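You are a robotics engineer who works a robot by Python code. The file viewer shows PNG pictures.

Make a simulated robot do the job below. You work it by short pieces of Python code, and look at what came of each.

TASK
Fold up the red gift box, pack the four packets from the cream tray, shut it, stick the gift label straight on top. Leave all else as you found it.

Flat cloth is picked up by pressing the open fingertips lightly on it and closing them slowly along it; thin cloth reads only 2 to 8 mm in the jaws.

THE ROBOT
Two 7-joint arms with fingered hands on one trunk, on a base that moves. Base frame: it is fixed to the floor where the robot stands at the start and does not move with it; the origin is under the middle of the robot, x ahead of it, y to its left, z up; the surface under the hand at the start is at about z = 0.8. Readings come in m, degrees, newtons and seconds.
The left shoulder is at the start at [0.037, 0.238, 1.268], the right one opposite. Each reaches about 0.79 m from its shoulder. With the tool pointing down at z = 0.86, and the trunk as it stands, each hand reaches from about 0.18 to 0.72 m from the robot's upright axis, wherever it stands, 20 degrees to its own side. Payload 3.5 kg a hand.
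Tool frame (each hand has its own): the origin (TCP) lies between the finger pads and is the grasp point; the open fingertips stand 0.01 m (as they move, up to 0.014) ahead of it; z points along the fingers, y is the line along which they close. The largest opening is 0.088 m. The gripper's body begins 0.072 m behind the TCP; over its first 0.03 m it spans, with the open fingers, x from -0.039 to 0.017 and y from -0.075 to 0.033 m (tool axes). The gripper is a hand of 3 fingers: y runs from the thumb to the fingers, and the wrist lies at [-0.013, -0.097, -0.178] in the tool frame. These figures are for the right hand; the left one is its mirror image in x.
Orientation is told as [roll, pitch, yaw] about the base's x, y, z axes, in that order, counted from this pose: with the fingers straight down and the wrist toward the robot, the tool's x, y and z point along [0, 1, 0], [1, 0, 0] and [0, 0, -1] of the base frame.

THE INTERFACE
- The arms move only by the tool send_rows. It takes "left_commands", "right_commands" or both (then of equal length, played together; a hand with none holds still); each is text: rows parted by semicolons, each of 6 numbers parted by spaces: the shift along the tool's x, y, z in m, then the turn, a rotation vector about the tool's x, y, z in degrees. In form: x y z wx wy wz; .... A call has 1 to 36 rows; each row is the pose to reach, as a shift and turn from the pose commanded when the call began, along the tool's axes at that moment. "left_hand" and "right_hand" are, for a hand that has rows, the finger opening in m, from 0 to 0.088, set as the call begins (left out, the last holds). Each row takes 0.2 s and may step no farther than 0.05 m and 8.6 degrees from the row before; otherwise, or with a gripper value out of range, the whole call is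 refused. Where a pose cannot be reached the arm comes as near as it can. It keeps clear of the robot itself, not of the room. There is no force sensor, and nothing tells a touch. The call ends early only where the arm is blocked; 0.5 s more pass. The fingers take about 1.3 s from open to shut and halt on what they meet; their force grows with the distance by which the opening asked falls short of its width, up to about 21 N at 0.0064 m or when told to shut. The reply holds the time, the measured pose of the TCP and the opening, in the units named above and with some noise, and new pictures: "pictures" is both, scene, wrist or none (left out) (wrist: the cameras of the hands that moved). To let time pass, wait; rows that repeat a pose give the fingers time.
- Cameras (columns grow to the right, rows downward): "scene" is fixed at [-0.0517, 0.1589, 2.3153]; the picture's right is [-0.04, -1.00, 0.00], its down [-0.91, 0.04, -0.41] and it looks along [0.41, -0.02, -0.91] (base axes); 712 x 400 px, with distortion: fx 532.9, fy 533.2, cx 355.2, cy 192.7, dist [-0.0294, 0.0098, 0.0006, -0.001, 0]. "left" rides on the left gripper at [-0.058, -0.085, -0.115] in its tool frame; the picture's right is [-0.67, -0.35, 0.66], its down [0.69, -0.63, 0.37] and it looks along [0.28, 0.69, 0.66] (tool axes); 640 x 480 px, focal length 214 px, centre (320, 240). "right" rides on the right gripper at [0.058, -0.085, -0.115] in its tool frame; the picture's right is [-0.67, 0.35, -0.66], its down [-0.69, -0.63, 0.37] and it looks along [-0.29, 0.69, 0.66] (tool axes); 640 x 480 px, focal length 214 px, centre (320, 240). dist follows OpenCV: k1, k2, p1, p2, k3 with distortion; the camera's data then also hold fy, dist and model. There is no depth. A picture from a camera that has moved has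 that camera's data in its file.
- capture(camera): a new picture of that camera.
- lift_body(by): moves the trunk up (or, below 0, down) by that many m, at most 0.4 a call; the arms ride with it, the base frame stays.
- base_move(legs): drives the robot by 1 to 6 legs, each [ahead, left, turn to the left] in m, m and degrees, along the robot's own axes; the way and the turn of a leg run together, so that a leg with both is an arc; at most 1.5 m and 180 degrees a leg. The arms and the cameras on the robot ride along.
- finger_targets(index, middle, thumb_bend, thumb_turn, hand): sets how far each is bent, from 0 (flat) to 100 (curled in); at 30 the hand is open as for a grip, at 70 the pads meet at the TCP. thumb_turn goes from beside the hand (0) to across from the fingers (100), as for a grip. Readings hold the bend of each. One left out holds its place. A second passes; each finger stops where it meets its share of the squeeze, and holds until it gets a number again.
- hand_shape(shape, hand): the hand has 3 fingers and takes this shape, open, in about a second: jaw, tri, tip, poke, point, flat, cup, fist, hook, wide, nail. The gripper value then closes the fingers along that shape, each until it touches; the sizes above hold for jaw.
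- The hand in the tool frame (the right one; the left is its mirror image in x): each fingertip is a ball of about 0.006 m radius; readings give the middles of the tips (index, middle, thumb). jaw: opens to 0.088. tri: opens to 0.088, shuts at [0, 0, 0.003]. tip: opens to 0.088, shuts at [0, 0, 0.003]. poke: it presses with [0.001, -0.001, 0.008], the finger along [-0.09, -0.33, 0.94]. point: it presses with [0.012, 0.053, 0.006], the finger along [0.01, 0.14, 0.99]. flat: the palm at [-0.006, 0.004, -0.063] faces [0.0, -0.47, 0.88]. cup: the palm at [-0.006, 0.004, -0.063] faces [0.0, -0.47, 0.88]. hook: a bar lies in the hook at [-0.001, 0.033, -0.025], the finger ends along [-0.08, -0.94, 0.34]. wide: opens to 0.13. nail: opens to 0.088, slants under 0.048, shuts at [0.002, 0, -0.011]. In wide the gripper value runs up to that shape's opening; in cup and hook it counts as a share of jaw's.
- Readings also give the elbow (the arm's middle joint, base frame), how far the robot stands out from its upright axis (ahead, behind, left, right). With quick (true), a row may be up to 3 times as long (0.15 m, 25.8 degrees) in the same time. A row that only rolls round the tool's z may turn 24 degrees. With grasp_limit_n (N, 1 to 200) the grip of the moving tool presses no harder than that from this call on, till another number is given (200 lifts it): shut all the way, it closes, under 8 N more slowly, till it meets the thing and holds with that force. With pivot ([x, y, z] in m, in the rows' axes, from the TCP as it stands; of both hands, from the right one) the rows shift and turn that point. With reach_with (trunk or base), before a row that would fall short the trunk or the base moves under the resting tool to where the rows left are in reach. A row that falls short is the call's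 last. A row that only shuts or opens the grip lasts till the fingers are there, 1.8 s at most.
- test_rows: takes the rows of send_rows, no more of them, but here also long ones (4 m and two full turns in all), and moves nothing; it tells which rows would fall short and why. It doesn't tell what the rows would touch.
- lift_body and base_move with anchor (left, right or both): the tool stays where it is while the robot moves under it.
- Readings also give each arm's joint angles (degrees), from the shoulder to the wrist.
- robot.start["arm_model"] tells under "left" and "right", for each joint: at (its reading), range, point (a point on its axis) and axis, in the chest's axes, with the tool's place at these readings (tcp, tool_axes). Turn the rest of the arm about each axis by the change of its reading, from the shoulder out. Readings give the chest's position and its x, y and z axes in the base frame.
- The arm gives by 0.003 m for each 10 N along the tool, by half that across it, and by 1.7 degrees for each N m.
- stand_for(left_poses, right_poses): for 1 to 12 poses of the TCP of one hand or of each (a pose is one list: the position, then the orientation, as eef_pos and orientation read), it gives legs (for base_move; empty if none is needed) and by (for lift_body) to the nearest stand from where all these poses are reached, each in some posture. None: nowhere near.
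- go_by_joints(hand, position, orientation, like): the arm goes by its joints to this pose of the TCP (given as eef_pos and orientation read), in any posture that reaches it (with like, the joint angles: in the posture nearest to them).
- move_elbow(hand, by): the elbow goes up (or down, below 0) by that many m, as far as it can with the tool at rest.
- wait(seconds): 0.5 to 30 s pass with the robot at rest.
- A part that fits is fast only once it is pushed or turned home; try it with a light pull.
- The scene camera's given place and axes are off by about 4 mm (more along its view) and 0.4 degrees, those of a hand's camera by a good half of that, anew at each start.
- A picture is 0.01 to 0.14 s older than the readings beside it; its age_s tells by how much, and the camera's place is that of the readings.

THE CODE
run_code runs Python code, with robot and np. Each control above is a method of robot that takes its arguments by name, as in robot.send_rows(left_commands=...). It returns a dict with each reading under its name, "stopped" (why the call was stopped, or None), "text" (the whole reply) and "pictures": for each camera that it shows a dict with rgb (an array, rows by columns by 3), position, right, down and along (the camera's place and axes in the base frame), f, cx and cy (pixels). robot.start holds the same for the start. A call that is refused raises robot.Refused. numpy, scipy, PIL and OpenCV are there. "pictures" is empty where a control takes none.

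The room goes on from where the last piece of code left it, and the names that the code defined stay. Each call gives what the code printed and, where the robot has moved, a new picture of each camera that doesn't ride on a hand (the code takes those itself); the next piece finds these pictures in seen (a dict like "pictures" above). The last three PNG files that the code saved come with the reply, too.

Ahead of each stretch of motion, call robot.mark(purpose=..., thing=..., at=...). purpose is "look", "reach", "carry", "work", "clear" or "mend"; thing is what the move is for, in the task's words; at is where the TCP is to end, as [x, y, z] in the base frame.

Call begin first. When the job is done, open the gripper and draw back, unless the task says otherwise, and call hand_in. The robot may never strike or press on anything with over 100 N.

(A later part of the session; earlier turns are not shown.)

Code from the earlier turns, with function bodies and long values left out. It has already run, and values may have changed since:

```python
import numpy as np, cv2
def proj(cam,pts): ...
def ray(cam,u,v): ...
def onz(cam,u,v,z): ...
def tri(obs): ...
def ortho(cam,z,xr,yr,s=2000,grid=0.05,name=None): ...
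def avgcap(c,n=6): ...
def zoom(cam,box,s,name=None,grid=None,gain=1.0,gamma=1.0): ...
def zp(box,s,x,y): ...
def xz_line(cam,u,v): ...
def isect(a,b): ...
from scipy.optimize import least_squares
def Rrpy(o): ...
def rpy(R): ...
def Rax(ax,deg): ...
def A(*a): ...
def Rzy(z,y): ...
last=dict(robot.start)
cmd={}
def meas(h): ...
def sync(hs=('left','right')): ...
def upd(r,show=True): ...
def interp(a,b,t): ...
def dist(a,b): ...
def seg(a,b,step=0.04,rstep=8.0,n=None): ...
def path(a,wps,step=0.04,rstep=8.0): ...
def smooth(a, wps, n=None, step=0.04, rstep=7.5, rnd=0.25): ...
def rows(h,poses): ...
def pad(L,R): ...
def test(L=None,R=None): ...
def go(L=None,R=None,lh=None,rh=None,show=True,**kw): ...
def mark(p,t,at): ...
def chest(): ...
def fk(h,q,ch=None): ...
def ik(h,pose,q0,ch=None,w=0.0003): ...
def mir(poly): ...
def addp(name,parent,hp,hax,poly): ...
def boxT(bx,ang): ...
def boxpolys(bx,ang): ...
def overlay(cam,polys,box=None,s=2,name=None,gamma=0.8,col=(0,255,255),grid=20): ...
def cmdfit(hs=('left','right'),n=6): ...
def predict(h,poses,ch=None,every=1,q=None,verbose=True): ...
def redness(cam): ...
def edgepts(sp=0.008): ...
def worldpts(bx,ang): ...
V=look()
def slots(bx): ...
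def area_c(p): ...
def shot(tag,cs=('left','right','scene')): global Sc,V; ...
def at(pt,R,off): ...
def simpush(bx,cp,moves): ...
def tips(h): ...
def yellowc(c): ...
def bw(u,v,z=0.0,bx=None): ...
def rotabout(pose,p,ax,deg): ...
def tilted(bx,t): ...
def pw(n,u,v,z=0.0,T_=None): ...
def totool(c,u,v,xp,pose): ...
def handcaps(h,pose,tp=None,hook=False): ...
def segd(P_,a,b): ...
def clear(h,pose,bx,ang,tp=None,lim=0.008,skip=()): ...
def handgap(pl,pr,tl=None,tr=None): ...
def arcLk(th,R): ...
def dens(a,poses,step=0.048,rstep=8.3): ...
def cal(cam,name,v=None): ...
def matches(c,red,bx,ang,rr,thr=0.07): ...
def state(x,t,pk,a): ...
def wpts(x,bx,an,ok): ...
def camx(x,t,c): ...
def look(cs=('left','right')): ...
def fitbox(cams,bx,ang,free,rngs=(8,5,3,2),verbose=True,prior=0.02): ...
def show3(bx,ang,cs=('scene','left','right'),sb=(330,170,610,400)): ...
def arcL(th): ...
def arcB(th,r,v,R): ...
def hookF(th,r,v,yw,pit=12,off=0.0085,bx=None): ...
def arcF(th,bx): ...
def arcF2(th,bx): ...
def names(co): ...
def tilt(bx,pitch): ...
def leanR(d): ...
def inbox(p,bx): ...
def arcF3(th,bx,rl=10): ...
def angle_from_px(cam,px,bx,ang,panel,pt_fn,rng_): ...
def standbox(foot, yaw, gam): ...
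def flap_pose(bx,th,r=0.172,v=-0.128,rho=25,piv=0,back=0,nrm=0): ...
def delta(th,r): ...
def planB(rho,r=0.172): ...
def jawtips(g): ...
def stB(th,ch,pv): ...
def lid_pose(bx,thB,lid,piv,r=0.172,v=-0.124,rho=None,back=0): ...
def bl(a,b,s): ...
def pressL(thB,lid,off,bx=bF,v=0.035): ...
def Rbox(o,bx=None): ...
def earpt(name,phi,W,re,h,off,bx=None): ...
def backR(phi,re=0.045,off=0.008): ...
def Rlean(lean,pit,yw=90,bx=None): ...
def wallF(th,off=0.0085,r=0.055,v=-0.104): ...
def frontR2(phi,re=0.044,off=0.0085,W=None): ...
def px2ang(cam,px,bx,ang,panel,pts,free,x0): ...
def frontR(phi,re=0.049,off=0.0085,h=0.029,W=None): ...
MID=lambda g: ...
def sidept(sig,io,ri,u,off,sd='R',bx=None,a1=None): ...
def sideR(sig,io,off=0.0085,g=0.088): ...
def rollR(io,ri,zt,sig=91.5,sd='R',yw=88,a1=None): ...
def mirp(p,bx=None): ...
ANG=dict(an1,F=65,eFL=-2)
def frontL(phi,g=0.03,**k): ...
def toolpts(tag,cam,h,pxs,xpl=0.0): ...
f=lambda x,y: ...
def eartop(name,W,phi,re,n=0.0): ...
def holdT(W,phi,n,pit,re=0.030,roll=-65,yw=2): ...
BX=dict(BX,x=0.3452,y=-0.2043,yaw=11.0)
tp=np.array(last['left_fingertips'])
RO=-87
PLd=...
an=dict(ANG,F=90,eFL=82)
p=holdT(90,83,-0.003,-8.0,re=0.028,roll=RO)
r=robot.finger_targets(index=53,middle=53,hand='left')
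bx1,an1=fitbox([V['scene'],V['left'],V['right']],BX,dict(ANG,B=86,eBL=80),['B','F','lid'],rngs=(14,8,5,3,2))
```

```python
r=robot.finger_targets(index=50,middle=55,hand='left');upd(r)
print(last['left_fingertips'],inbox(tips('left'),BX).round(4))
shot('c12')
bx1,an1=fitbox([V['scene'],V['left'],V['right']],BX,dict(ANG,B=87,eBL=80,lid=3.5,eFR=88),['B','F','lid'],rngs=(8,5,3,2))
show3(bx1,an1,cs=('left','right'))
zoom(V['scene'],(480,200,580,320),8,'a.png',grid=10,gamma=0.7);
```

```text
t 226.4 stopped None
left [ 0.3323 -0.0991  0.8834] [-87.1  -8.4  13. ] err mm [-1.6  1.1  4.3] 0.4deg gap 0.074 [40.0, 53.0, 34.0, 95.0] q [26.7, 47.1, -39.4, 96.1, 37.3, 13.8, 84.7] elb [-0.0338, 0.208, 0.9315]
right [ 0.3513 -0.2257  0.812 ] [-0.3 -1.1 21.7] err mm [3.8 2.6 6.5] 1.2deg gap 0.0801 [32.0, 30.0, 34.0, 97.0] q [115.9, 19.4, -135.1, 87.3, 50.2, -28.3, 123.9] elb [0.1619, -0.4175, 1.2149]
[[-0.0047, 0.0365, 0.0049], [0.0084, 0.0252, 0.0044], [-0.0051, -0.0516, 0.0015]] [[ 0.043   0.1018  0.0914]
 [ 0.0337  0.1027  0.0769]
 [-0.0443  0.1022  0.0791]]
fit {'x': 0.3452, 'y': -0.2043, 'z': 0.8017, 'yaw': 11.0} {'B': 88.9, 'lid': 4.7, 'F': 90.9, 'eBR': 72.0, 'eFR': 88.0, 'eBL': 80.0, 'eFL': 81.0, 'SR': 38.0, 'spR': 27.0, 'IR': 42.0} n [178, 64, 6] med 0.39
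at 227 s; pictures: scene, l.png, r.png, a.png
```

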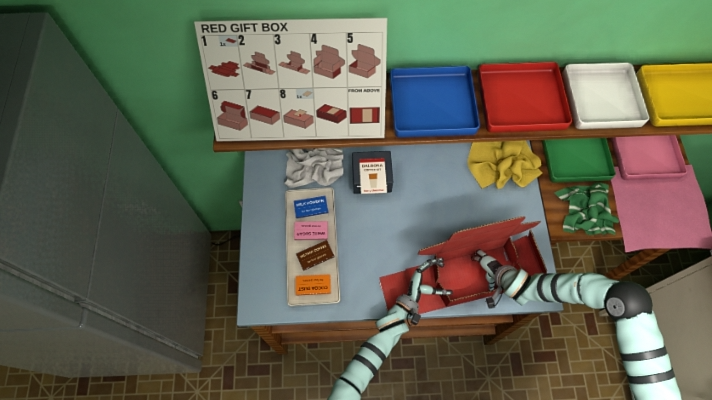

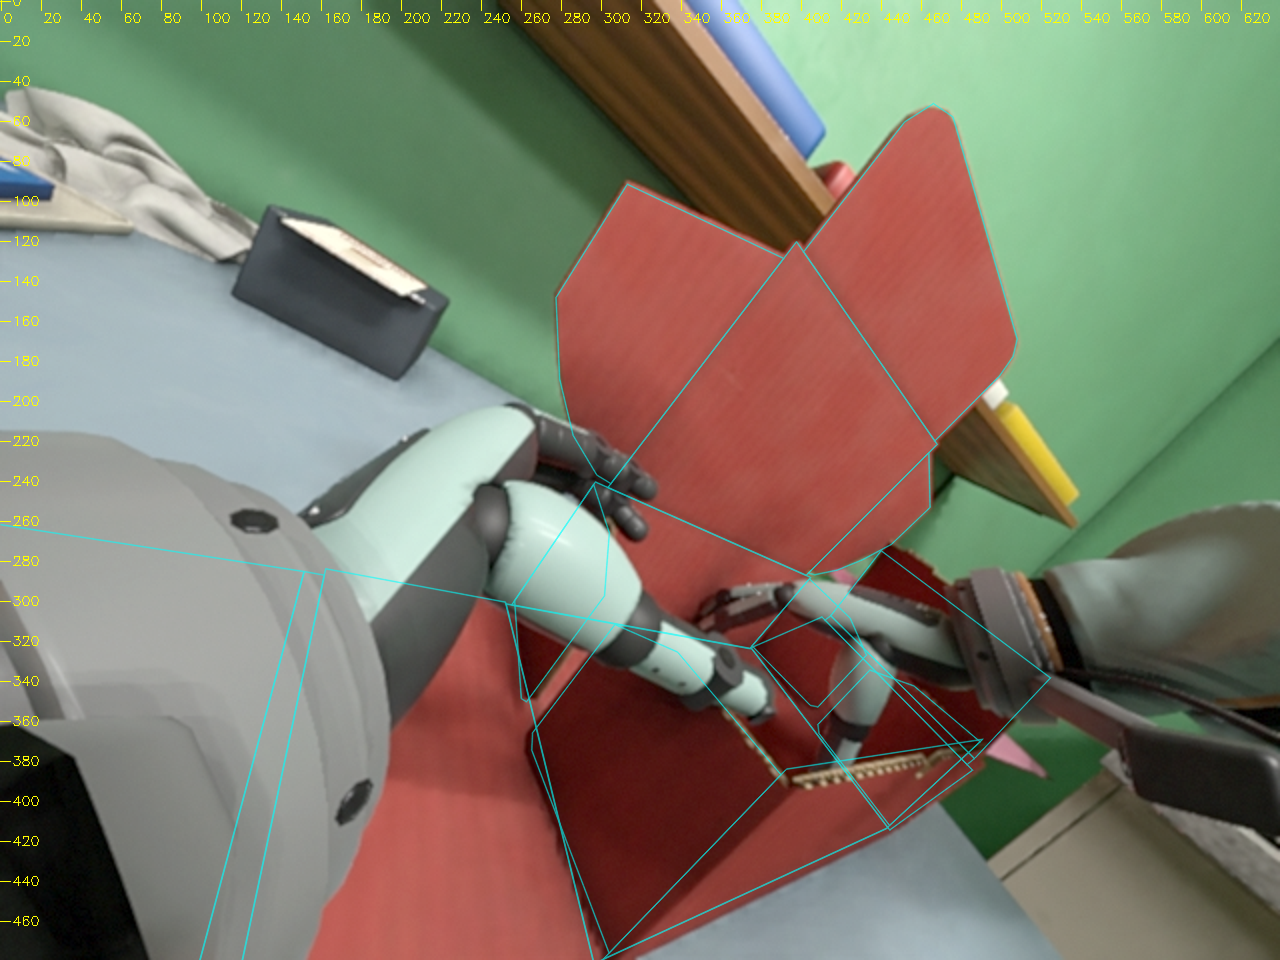

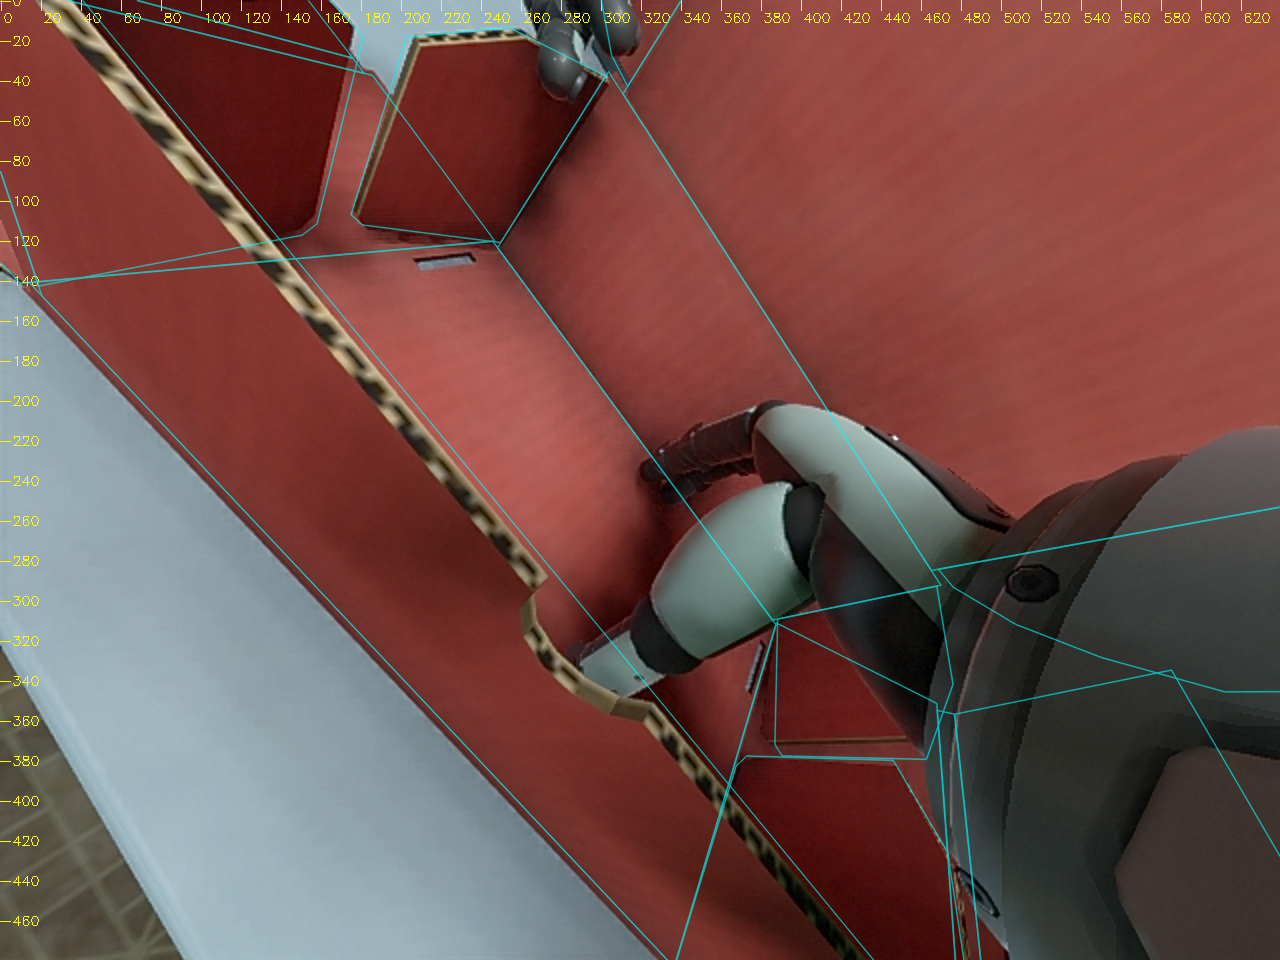

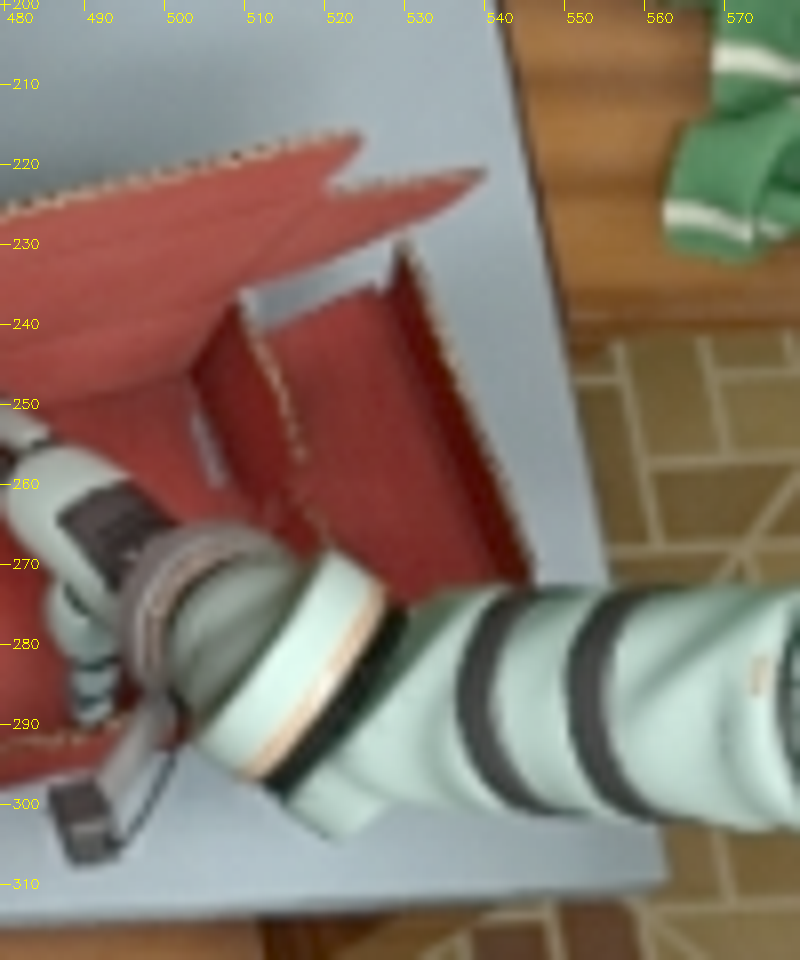

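```python
ANG.update(B=89,F=88.5,lid=4.5,eBL=80,eFL=81,eFR=86,eBR=77)
def s_res(v):
    T_=boxT(BX,dict(ANG,SR=v[0],spR=v[1]/2,IR=v[1]/2))
    P1=T_['SR'][0]@A(0.0677,-0.1915,0)+T_['SR'][1];P2=T_['IR'][0]@A(0.061,-0.2738,0)+T_['IR'][1]
    return np.r_[proj(V['scene'],np.array([P1,P2])).ravel()-A(526.3,235.2,529.5,229.8),(proj(V['left'],P2[None]).ravel()-A(444,271.5))*0.7]
s=least_squares(s_res,[35,68]);print(s.x,s.fun.round(1))
ANG.update(SR=s.x[0],spR=s.x[1]/2,IR=s.x[1]/2)
print(px2ang(V['right'],[(381,366),(385,372)],BX,ANG,'eBR',[(0.0695,-0.168,0.0015),(0.073,-0.1722,0.0015)],['eBR'],[77]))
def twoR(sig,io,ri,s_t,g=None,yw=82,u=-0.006,offf=0.008,offt=0.0085,sd='R'):
    # finger tips on inner wall, thumb aimed at side wall's outer face at height s_t
    s_=1 if sd=='L' else -1
    f_=inbox(sidept(sig,io,ri,u,offf,sd),BX);T_=boxT(BX,{'S'+sd:sig})['S'+sd]
    t_=inbox(T_[0]@A(u,s_*(0.1135+s_t),-offt)+T_[1],BX)
    d=f_-t_;dv=abs(d[1])*np.sign(-s_*d[1])/np.sin(np.radians(yw));L_=np.hypot(dv,d[2])
    return L_-0.012,-np.degrees(np.arctan2(d[2],dv)),f_,t_
for a in[(65,72,.06,.06),(75,73,.056,.052),(85,75,.052,.044),(91,76,.051,.04),(91,90,.05,.038),(91,120,.048,.036),(91,150,.046,.035),(91,180,.044,.034)]:
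    g,pit,f_,t_=twoR(*a);print(a,round(g,4),round(pit,1),f_.round(3),t_.round(3))
zoom(V['left'],(380,240,520,400),7,'a.png',grid=10,gamma=0.6);
```

```text
[43.5062 60.3932] [-0.2 -0.3  0.4 -1.1 -1.1 -0.3]
(array([78.8]), array([-0.2,  1. , -1.1,  0.5]))
(65, 72, 0.06, 0.06) 0.0714 -61.2 [-0.006 -0.107  0.124] [-0.006 -0.147  0.051]
(75, 73, 0.056, 0.052) 0.0725 -55.7 [-0.006 -0.088  0.118] [-0.006 -0.135  0.048]
(85, 75, 0.052, 0.044) 0.0739 -49.6 [-0.006 -0.071  0.108] [-0.006 -0.126  0.043]
(91, 76, 0.051, 0.04) 0.0756 -45.2 [-0.006 -0.06   0.102] [-0.006 -0.121  0.04 ]
(91, 90, 0.05, 0.038) 0.0706 -38.5 [-0.006 -0.057  0.09 ] [-0.006 -0.121  0.038]
(91, 120, 0.048, 0.036) 0.0546 -24.1 [-0.006 -0.061  0.063] [-0.006 -0.121  0.036]
(91, 150, 0.046, 0.035) 0.034 -10.1 [-0.006 -0.077  0.043] [-0.006 -0.121  0.035]
(91, 180, 0.044, 0.034) 0.0112 1.0 [-0.006 -0.098  0.034] [-0.006 -0.121  0.034]
at 227 s; pictures: a.png
```

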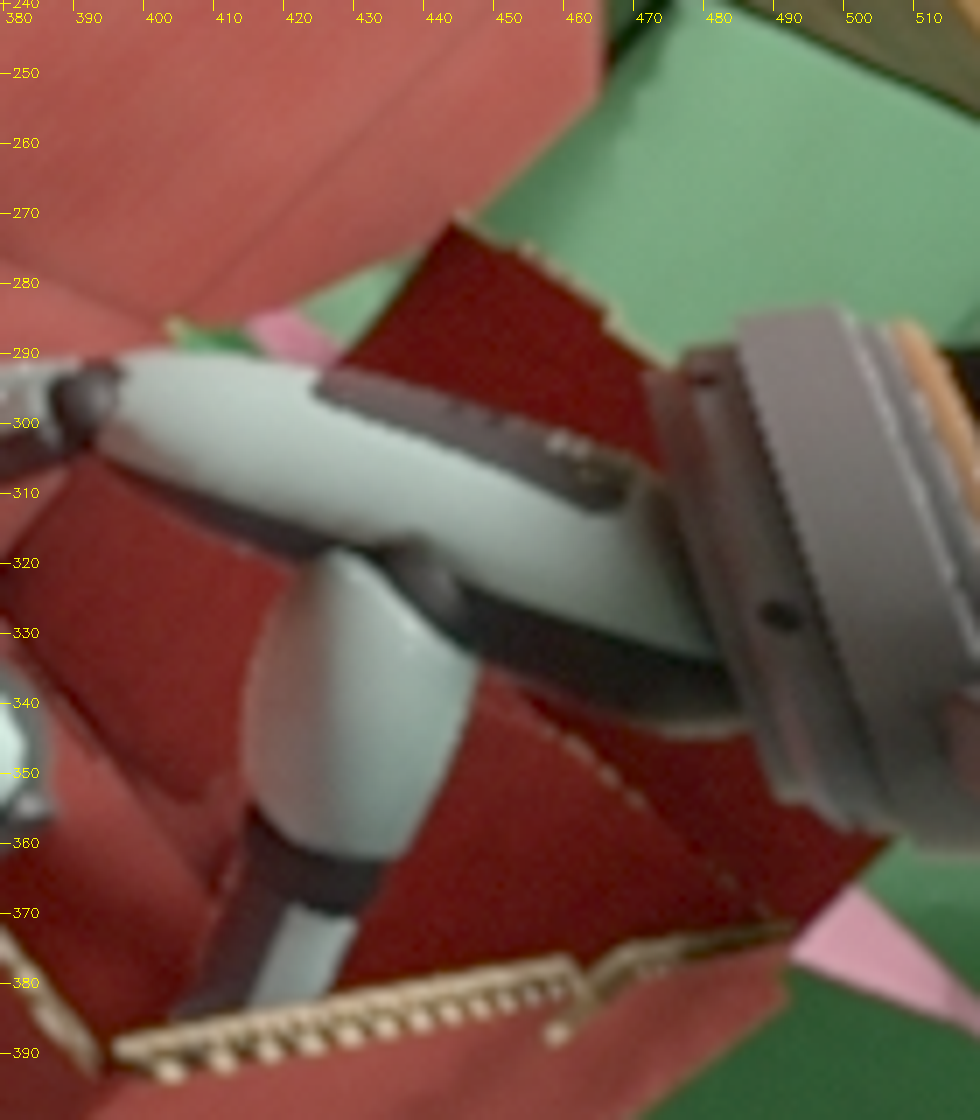

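```python
def fingR(sig,io,ri,pit,yw,g=0.072,u=-0.006,off=0.008,sh=0.002):
    p=sidept(sig,io,ri,u,off)+Rax('z',BX['yaw'])@A(0,-sh,0)
    return at(p,Rbox([0,pit,yw]),MID(g))
gR=0.072;tpR=jawtips(gR)
c0=cmd['right']
st=fingR(43.5,60,0.058,-60,70,off=0.022)
w1=(bw(-0.002,-0.026,0.075),Rbox([0,0,12]))
w2=(bw(-0.014,-0.065,0.150),Rbox([0,-10,26]))
w3=(bw(-0.030,-0.165,0.180),Rbox([0,-36,50]))
w4=(bw(-0.028,-0.222,0.125),Rbox([0,-55,66]))
PRa=smooth(c0,[w1,w2,w3,w4,st],step=0.042,rstep=7.8)
for p in PRa: print(inbox(p[0],BX).round(3),np.round(rpy(p[1])),clear('right',p,BX,ANG,tpR,lim=0.018),round(handgap(cmd['left'],p,None,tpR)[0],3))
print(test(None,PRa));o=predict('right',PRa)
sq=[(50,61,.058,-60,72),(60,65,.058,-60,75),(68,69,.057,-58,78),(76,72,.055,-54.5,80),(84,75,.052,-49.5,82),(89,77,.051,-45.5,82)]
PRb=[fingR(*a) for a in sq]
for a,p in zip(sq,PRb): print(a,inbox(tpR@p[1].T+p[0],BX).round(3).tolist(),clear('right',p,BX,dict(ANG,SR=a[0],spR=a[1]/2,IR=a[1]/2),tpR,lim=0.015))
predict('right',PRb,q=o[-1][0]);
```

```text
[-0.002 -0.025  0.028] [ 0.  0. 22.] middle1/B:13 middle2/B:14 middle3/B:15 index1/B:16 index2/B:16 thumb3/F:16 index3/B:17 index3/base:17 middle1/lid:17 middle3/base:17 thumb1/F:17 thumb2/F:17 thumb3/base:17 0.094
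[-0.003 -0.029  0.067] [ 0. -1. 24.] middle1/lid:13 middle2/lid:15 index1/lid:16 middle2/B:16 middle3/lid:16 thumb3/F:16 index2/lid:17 middle3/B:17 index2/B:18 0.097
[-0.007 -0.042  0.105] [ 0. -4. 29.] middle1/lid:17 middle2/lid:17 0.113
[-0.012 -0.059  0.132] [ 1. -9. 34.]  0.136
[-0.016 -0.079  0.149] [  1. -14.  40.]  0.159
[-0.019 -0.099  0.159] [  1. -19.  45.]  0.182
[-0.023 -0.12   0.167] [  1. -24.  50.] thumb3/IR:9 0.205
[-0.026 -0.141  0.17 ] [  1. -30.  55.] thumb3/IR:9 0.226
[-0.028 -0.16   0.169] [  1. -35.  60.]  0.246
[-0.029 -0.179  0.163] [  1. -41.  64.]  0.263
[-0.029 -0.197  0.149] [  1. -47.  69.]  0.276
[-0.027 -0.211  0.131] [  1. -52.  74.]  0.285
[-0.021 -0.211  0.102] [  0. -58.  79.]  0.281
[-0.016 -0.204  0.087] [ -0. -60.  81.] index3/IR:15 0.273
every row is in reach
right fingertips at the last pose, as now bent (base frame): [[0.368, -0.38, 0.93], [0.382, -0.381, 0.931], [0.365, -0.431, 0.845]]
right max err 0.1mm 0.0deg elbow z min 1.026 end [ 0.095 -0.628  1.026] wrist z 0.894 1.1 q [ 62.  49. -73.  48. -14.  91.  33.]
(50, 61, 0.058, -60, 72) [[-0.013, -0.151, 0.123], [0.001, -0.156, 0.123], [-0.021, -0.193, 0.05]] index3/IR:1 middle3/IR:5 index2/IR:14
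(60, 65, 0.058, -60, 75) [[-0.013, -0.126, 0.126], [0.001, -0.129, 0.126], [-0.019, -0.168, 0.053]] index3/IR:1 middle3/IR:4 thumb3/SR:12 thumb3/spR:13
(68, 69, 0.057, -58, 78) [[-0.013, -0.106, 0.123], [0.001, -0.109, 0.123], [-0.017, -0.15, 0.052]] index3/IR:1 middle3/IR:3 thumb3/SR:7 thumb3/spR:13
(76, 72, 0.055, -54.5, 80) [[-0.013, -0.088, 0.118], [0.001, -0.091, 0.118], [-0.016, -0.137, 0.049]] index3/IR:1 middle3/IR:3 thumb3/SR:3
(84, 75, 0.052, -49.5, 82) [[-0.013, -0.074, 0.109], [0.001, -0.076, 0.109], [-0.016, -0.128, 0.045]] index3/IR:1 middle3/IR:2 thumb3/SR:2 thumb3/eFR:7
(89, 77, 0.051, -45.5, 82) [[-0.013, -0.064, 0.103], [0.001, -0.066, 0.103], [-0.016, -0.123, 0.043]] index3/IR:1 thumb3/SR:1 middle3/IR:2 thumb3/eFR:2
right max err 0.0mm 0.0deg elbow z min 1.026 end [ 0.129 -0.587  1.052] wrist z 0.895 0.933 q [ 72.  43. -82.  55. -21.  77.  45.]
at 228 s; pictures: scene
```

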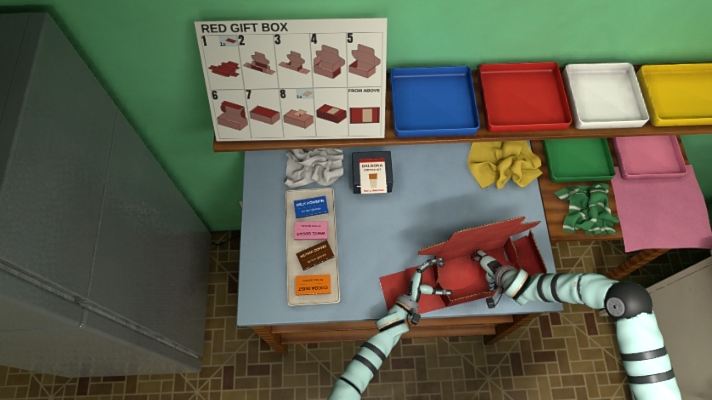

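```python
w2=(bw(-0.014,-0.065,0.158),Rbox([0,-10,26]))
w3=(bw(-0.030,-0.168,0.194),Rbox([0,-36,50]))
PRa=smooth(c0,[w1,w2,w3,w4,st],step=0.042,rstep=7.8)
print([clear('right',p,BX,ANG,tpR,lim=0.016) for p in PRa[3:]])
robot.mark(purpose='reach',thing='red gift box: right side wall',at=[float(v) for v in st[0]])
go(None,PRa,rh=gR)
shot('c13')
bx1,an1=fitbox([V['scene'],V['left'],V['right']],BX,ANG,['x','y','yaw','B','F','lid','SR','IR'],rngs=(6,4,3,2))
show3(bx1,an1)
print(last['left_fingertips'],inbox(tips('right'),BX).round(4))
```

```text
['', '', '', '', '', '', '', '', '', '', 'index3/IR:15']
t 231.6 stopped None
left [ 0.333  -0.1007  0.8821] [-87.   -8.5  12.9] err mm [-0.9 -0.5  3. ] 0.5deg gap 0.0753 [40.0, 52.0, 34.0, 95.0] q [26.7, 47.1, -39.6, 95.8, 37.3, 14.0, 84.7] elb [-0.0304, 0.209, 0.9303]
right [ 0.3686 -0.4068  0.8883] [ -0.1 -60.   81. ] err mm [ 0.3  0.4 -0.2] 0.1deg gap 0.0717 [38.0, 37.0, 37.0, 98.0] q [61.5, 49.0, -72.8, 48.6, -13.9, 89.6, 32.9] elb [0.0945, -0.6304, 1.0289]
  | right joints allow a turn about the tool's z of: [220.0, -20.0]
fit {'x': 0.345, 'y': -0.2039, 'z': 0.8017, 'yaw': 11.2} {'B': 89.0, 'lid': 2.9, 'F': 89.9, 'eBR': 77.0, 'eFR': 86.0, 'eBL': 80.0, 'eFL': 81.0, 'SR': 43.9, 'spR': 30.2, 'IR': 30.7} n [201, 145, 167] med 0.44
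[[-0.0053, 0.0382, 0.004], [0.0084, 0.0252, 0.0044], [-0.0051, -0.0537, 0.001]] [[-0.0127 -0.1793  0.1214]
 [ 0.0004 -0.1834  0.1217]
 [-0.0215 -0.2212  0.0488]]
at 232 s; pictures: scene, a.png, l.png, r.png
```

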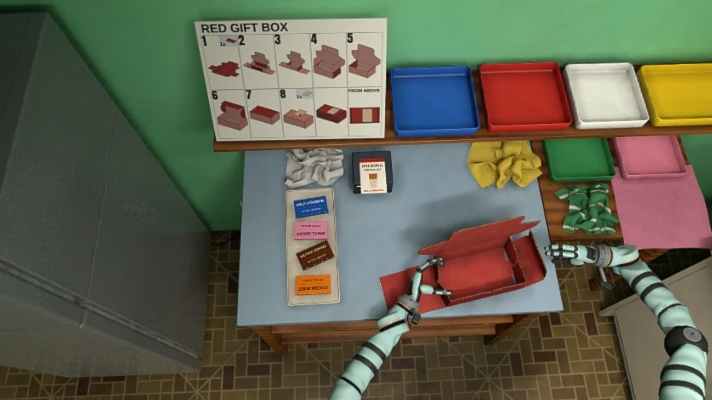

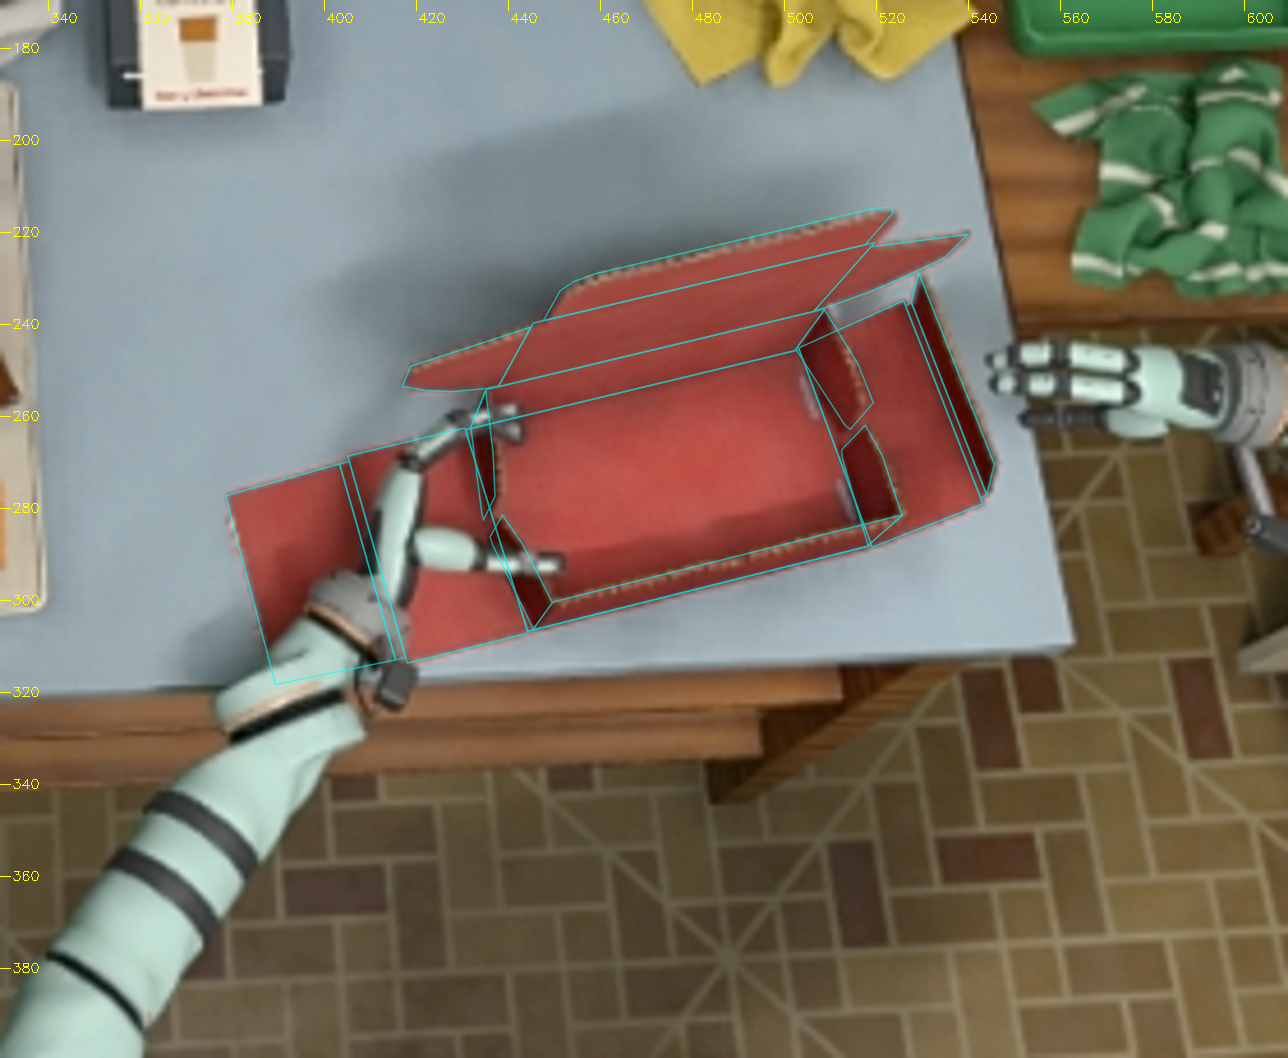

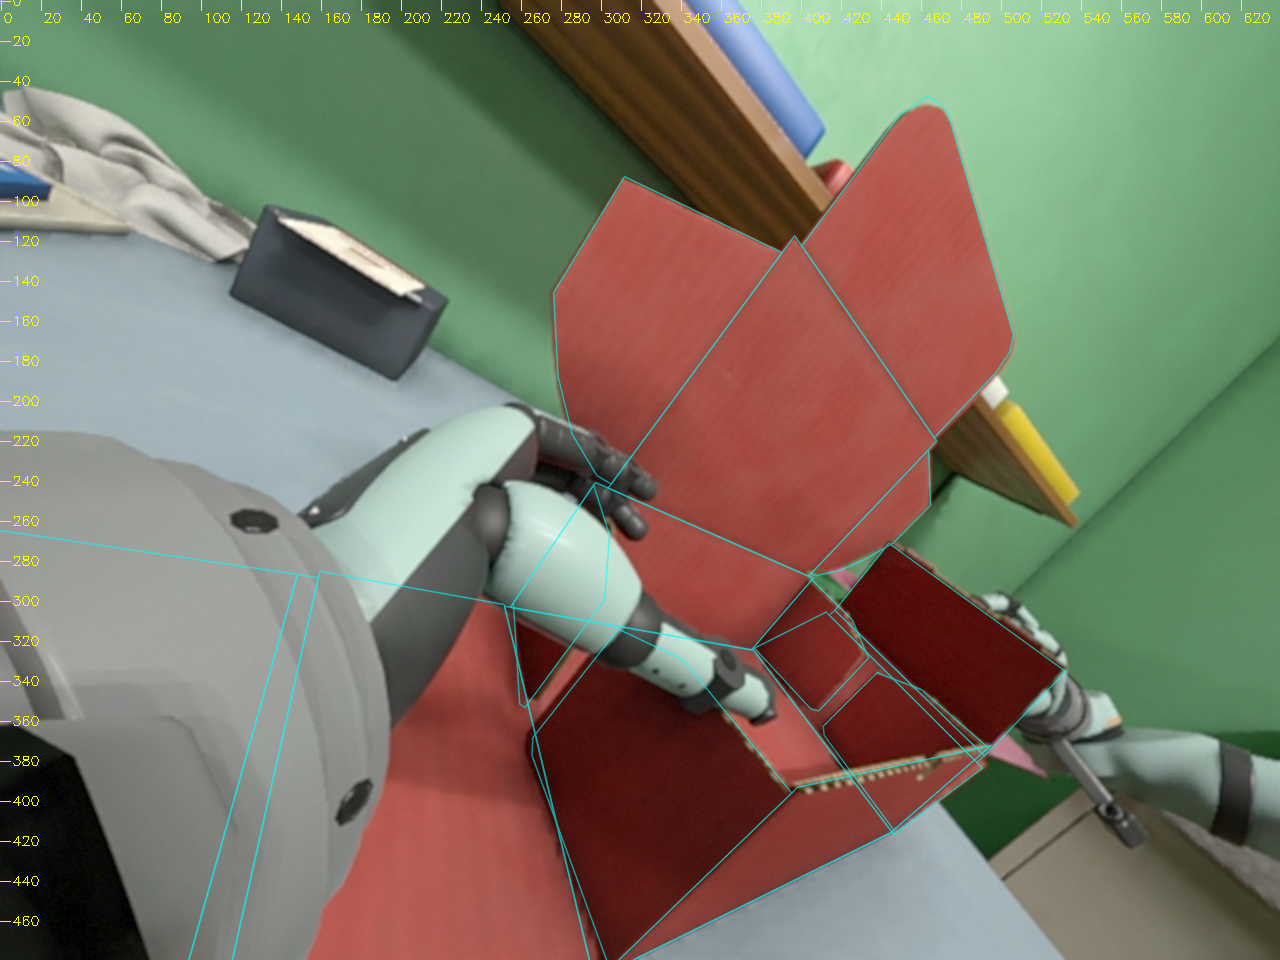

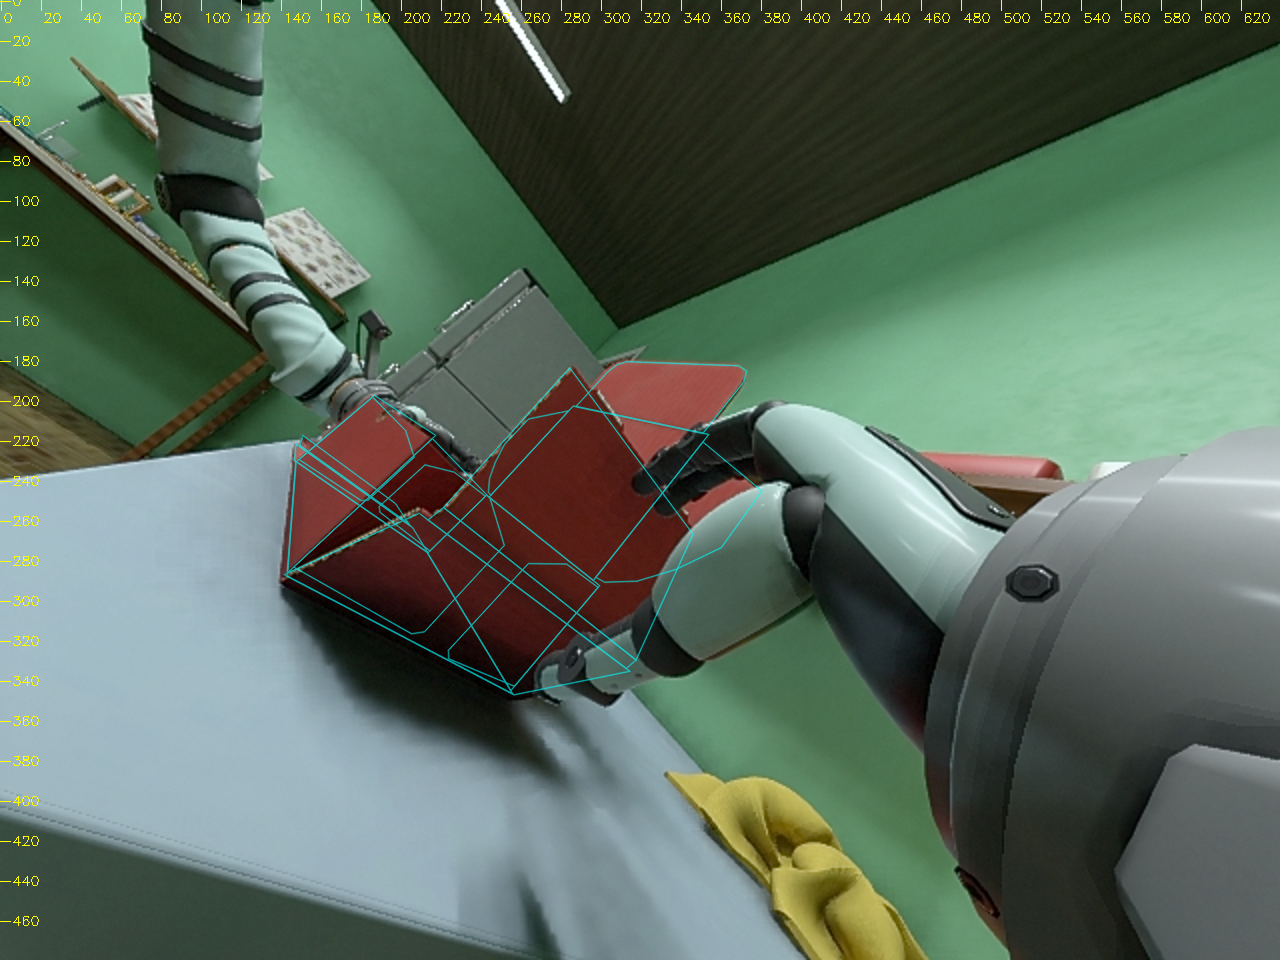

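```python
BX=dict(bx1);ANG.update(B=89,F=89.5,lid=3)
sq=[(46,61,.058,-60,71),(54,64,.058,-60,73),(62,67,.057,-59.5,76),(70,71,.056,-57.5,78),(77,74,.055,-54,80),(84,78,.052,-48.5,82),(89,81,.051,-43.5,82)]
PRb=[fingR(*a) for a in sq]
for a,p in zip(sq,PRb): print(a,inbox(tpR@p[1].T+p[0],BX).round(3).tolist(),clear('right',p,BX,dict(ANG,SR=a[0],spR=a[1]/2,IR=a[1]/2),tpR,lim=0.01))
robot.mark(purpose='work',thing='red gift box: right side wall',at=[float(v) for v in PRb[-1][0]])
go(None,PRb)
shot('c14')
bx1,an1=fitbox([V['scene'],V['left'],V['right']],BX,dict(ANG,SR=88,spR=41,IR=41,eBR=90,eFR=90),['x','y','yaw','B','F','lid','SR','IR'],rngs=(6,4,3,2))
show3(bx1,an1)
print(last['left_fingertips'],inbox(tips('right'),BX).round(4))
```

```text
(46, 61, 0.058, -60, 71) [[-0.013, -0.16, 0.12], [0.001, -0.164, 0.12], [-0.022, -0.201, 0.047]] index3/IR:1 middle3/IR:5
(54, 64, 0.058, -60, 73) [[-0.013, -0.14, 0.125], [0.001, -0.144, 0.125], [-0.02, -0.181, 0.052]] index3/IR:1 middle3/IR:4
(62, 67, 0.057, -59.5, 76) [[-0.013, -0.12, 0.125], [0.001, -0.124, 0.125], [-0.018, -0.163, 0.052]] index3/IR:1 middle3/IR:4
(70, 71, 0.056, -57.5, 78) [[-0.013, -0.1, 0.121], [0.001, -0.103, 0.121], [-0.017, -0.146, 0.05]] index3/IR:1 middle3/IR:3 thumb3/SR:5
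(77, 74, 0.055, -54, 80) [[-0.013, -0.085, 0.116], [0.001, -0.087, 0.116], [-0.017, -0.134, 0.048]] index3/IR:1 middle3/IR:2 thumb3/SR:2
(84, 78, 0.052, -48.5, 82) [[-0.013, -0.072, 0.107], [0.001, -0.074, 0.107], [-0.016, -0.128, 0.044]] index3/IR:1 middle3/IR:2 thumb3/SR:2 thumb3/eFR:6
(89, 81, 0.051, -43.5, 82) [[-0.013, -0.063, 0.1], [0.001, -0.065, 0.1], [-0.016, -0.124, 0.042]] index3/IR:1 middle3/IR:1 thumb3/SR:2 thumb3/eFR:2
t 233.3 stopped None
left [ 0.3329 -0.1004  0.8821] [-87.   -8.5  12.9] err mm [-1.  -0.2  3. ] 0.5deg gap 0.0753 [40.0, 52.0, 34.0, 95.0] q [26.7, 47.0, -39.6, 95.8, 37.2, 14.1, 84.6] elb [-0.0304, 0.209, 0.9303]
right [ 0.3515 -0.2996  0.8768] [ -0.3 -43.6  93.1] err mm [0.2 1.  1.9] 0.4deg gap 0.0734 [37.0, 37.0, 37.0, 98.0] q [72.4, 43.4, -81.2, 56.6, -21.8, 74.3, 46.8] elb [0.1281, -0.5918, 1.0562]
  | right joints allow a turn about the tool's z of: [210.0, -30.0]
fit {'x': 0.3448, 'y': -0.2039, 'z': 0.8017, 'yaw': 11.1} {'B': 88.7, 'lid': 3.4, 'F': 87.8, 'eBR': 90.0, 'eFR': 90.0, 'eBL': 80.0, 'eFL': 81.0, 'SR': 87.2, 'spR': 41.0, 'IR': 39.9} n [215, 142, 158] med 0.40
[[-0.0053, 0.0382, 0.004], [0.0084, 0.0252, 0.0044], [-0.0051, -0.0537, 0.001]] [[-0.0128 -0.0617  0.1016]
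 [ 0.0007 -0.0635  0.102 ]
 [-0.0156 -0.1237  0.0441]]
at 233 s; pictures: scene, a.png, l.png, r.png
```

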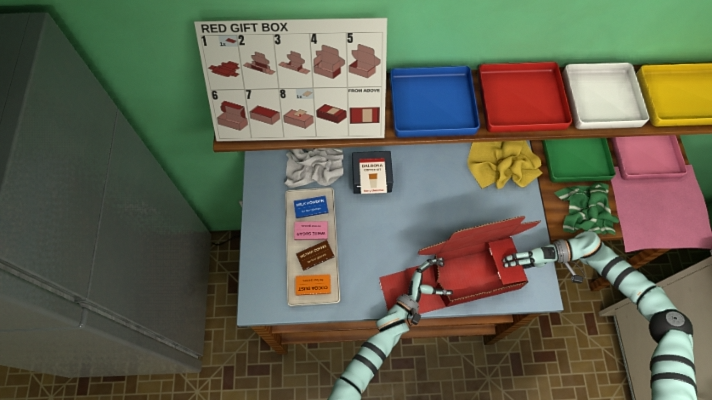

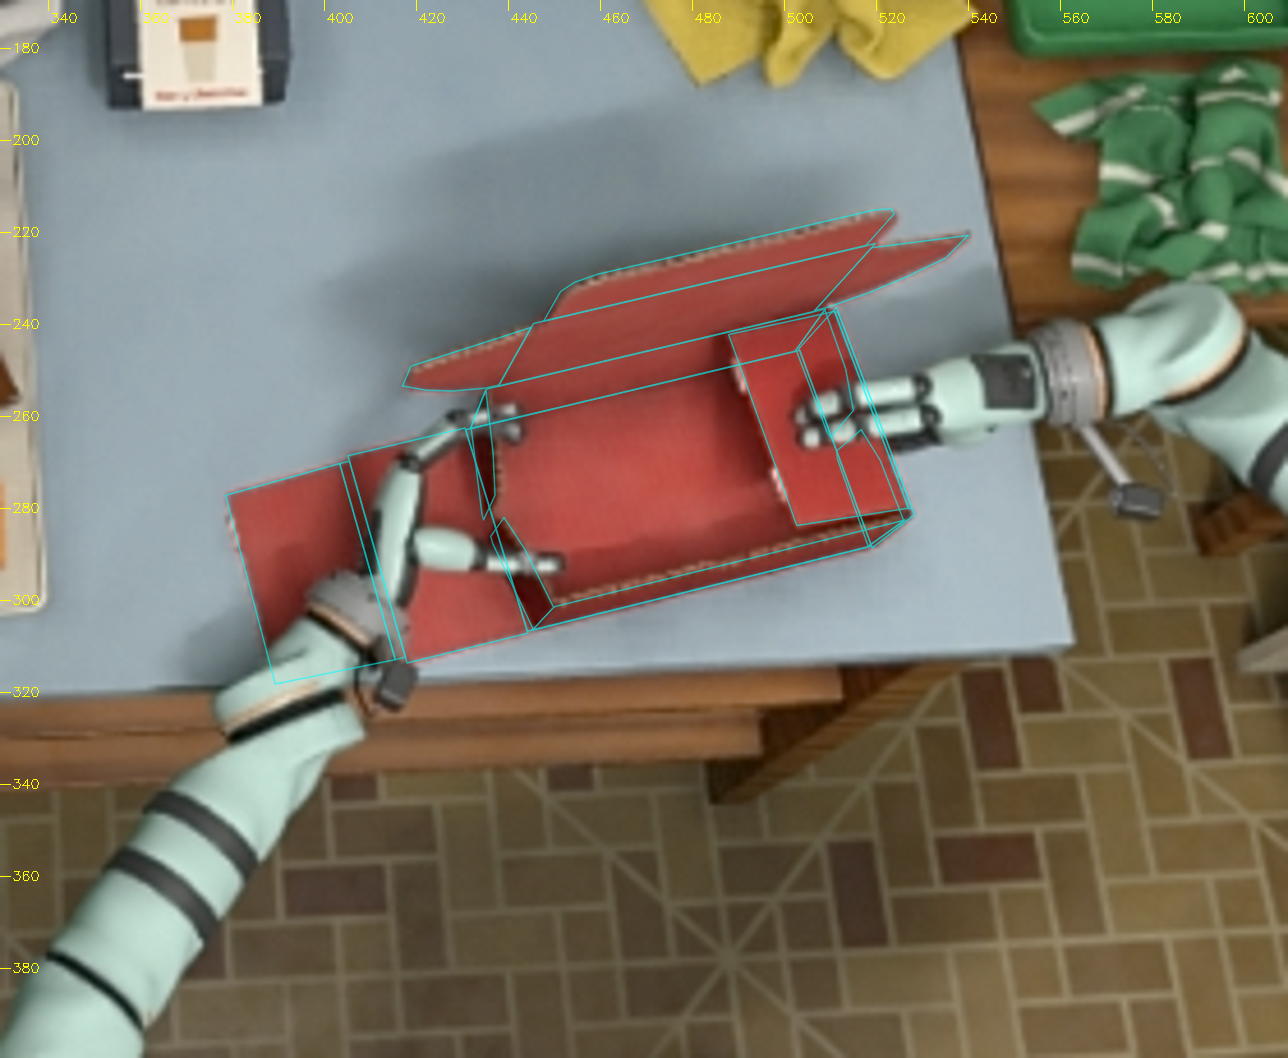

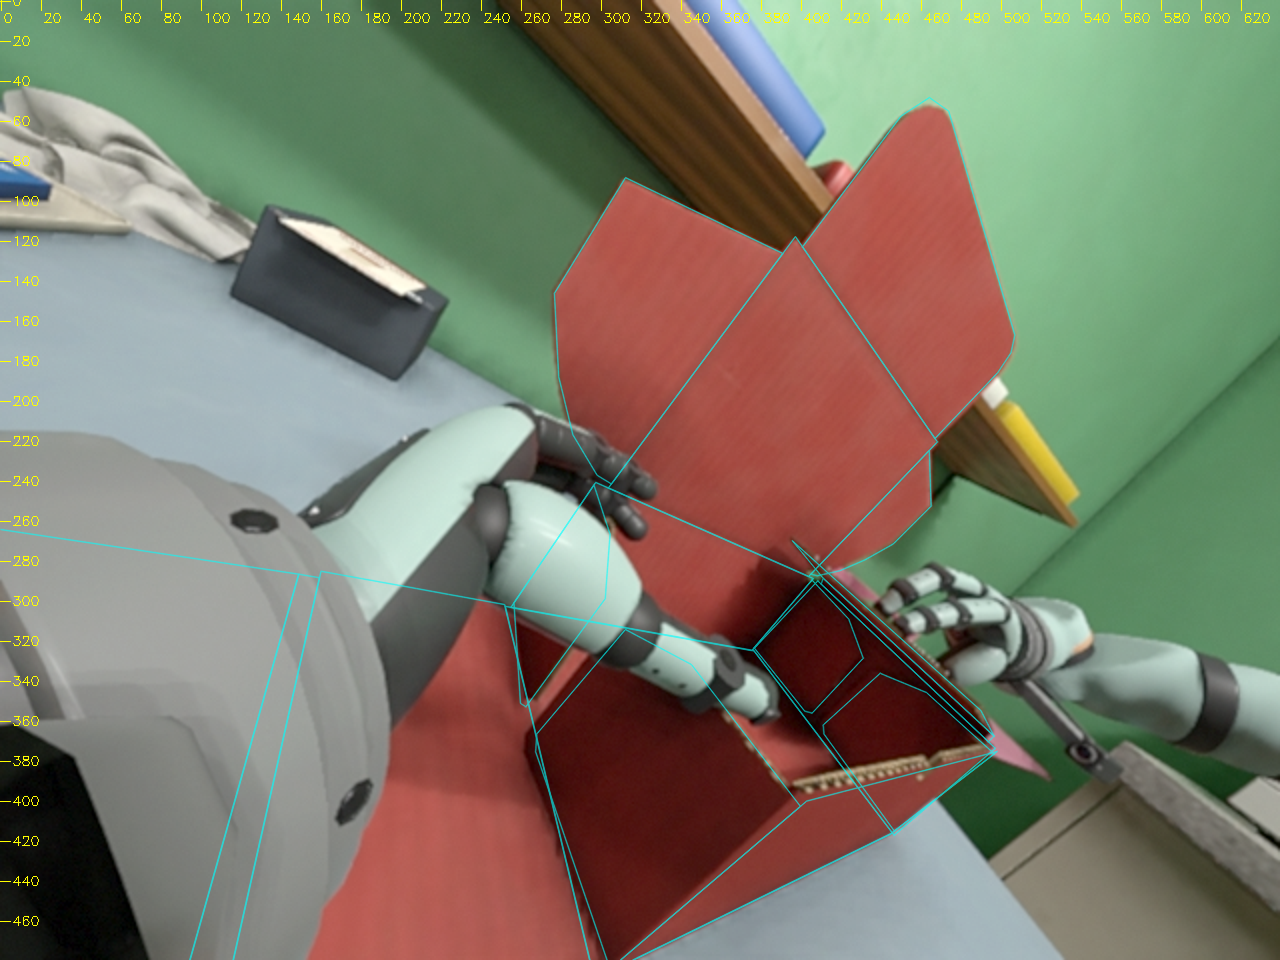

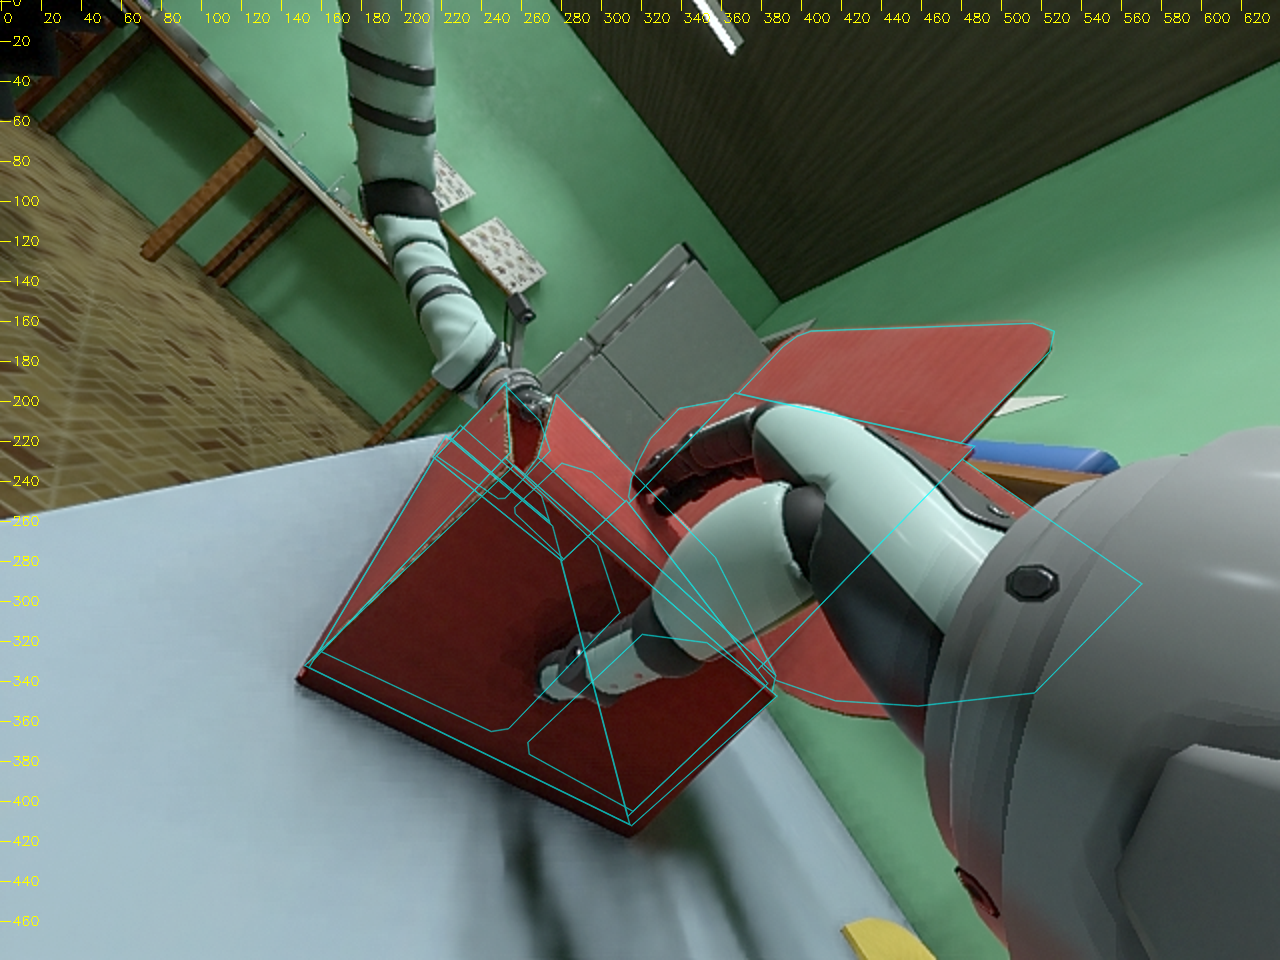

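```python
zoom(V['right'],(135,175,335,355),6,'a.png',grid=10,gamma=0.55)
zoom(V['left'],(370,260,520,420),7,'b.png',grid=10,gamma=0.55)
def rollP(io,ri,zt,sig=90.5,yw=82,u=-0.006,vt=-0.1215,g=None,sd='R',offf=0.008):
    s_=1 if sd=='L' else -1
    f_=inbox(sidept(sig,io,ri,u,offf,sd),BX);t_=A(u,s_*abs(vt),zt)
    dv=(abs(vt)-abs(f_[1]))/np.sin(np.radians(yw));dz=f_[2]-zt;L_=np.hypot(dv,dz);pit=-np.degrees(np.arctan2(dz,dv))
    t_[0]=u-dv*np.cos(np.radians(yw))
    gg=L_-0.012 if g is None else g
    Rm=Rbox([0,pit,-s_*yw]);tp_=jawtips(gg)*A(-s_,1,1)
    return at(bw(*t_),Rm,tp_[2]),gg,pit,tp_
for a in[(81,.051,.042),(95,.05,.04),(108,.049,.038),(120,.048,.037),(135,.047,.036),(150,.046,.035),(165,.045,.034),(180,.044,.034)]:
    p,g,pit,tp_=rollP(*a);print(a,round(g,4),round(pit,1),inbox(p[0],BX).round(4),clear('right',p,BX,dict(ANG,SR=90,spR=a[0]/2,IR=a[0]/2,eBR=90,eFR=90),tp_,lim=0.006))
```

```text
(81, 0.051, 0.042) 0.0724 -41.9 [-0.0107 -0.0926  0.0726] index3/IR:0 thumb3/SR:0 middle3/IR:1 thumb3/eFR:4
(95, 0.05, 0.04) 0.0671 -35.1 [-0.0108 -0.0916  0.0658] thumb3/SR:0 index3/IR:1 middle3/IR:1 thumb3/eFR:4
(108, 0.049, 0.038) 0.061 -29.4 [-0.0107 -0.0921  0.0596] middle3/IR:0 thumb3/SR:0 index3/IR:1 thumb3/eFR:4
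(120, 0.048, 0.037) 0.054 -23.9 [-0.0105 -0.0936  0.0548] middle3/IR:0 thumb3/SR:0 index3/IR:1 thumb3/eFR:3
(135, 0.047, 0.036) 0.0444 -17.0 [-0.01   -0.0965  0.0496] middle3/IR:0 index3/IR:1 thumb3/SR:1 thumb3/eFR:3
(150, 0.046, 0.035) 0.0338 -10.7 [-0.0093 -0.1002  0.0447] middle3/IR:0 thumb3/SR:0 index3/IR:2 thumb3/eFR:4
(165, 0.045, 0.034) 0.0226 -5.3 [-0.0085 -0.1049  0.0403] middle3/IR:0 thumb3/SR:0 index3/IR:2 thumb3/eFR:4
(180, 0.044, 0.034) 0.011 0.3 [-0.0076 -0.1101  0.0378] middle3/IR:0 thumb3/SR:0 index3/IR:2 middle3/eBR:3 thumb3/eFR:3 middle2/IR:4 index3/eFR:5 middle3/eFR:6
at 233 s; pictures: a.png, b.png
```

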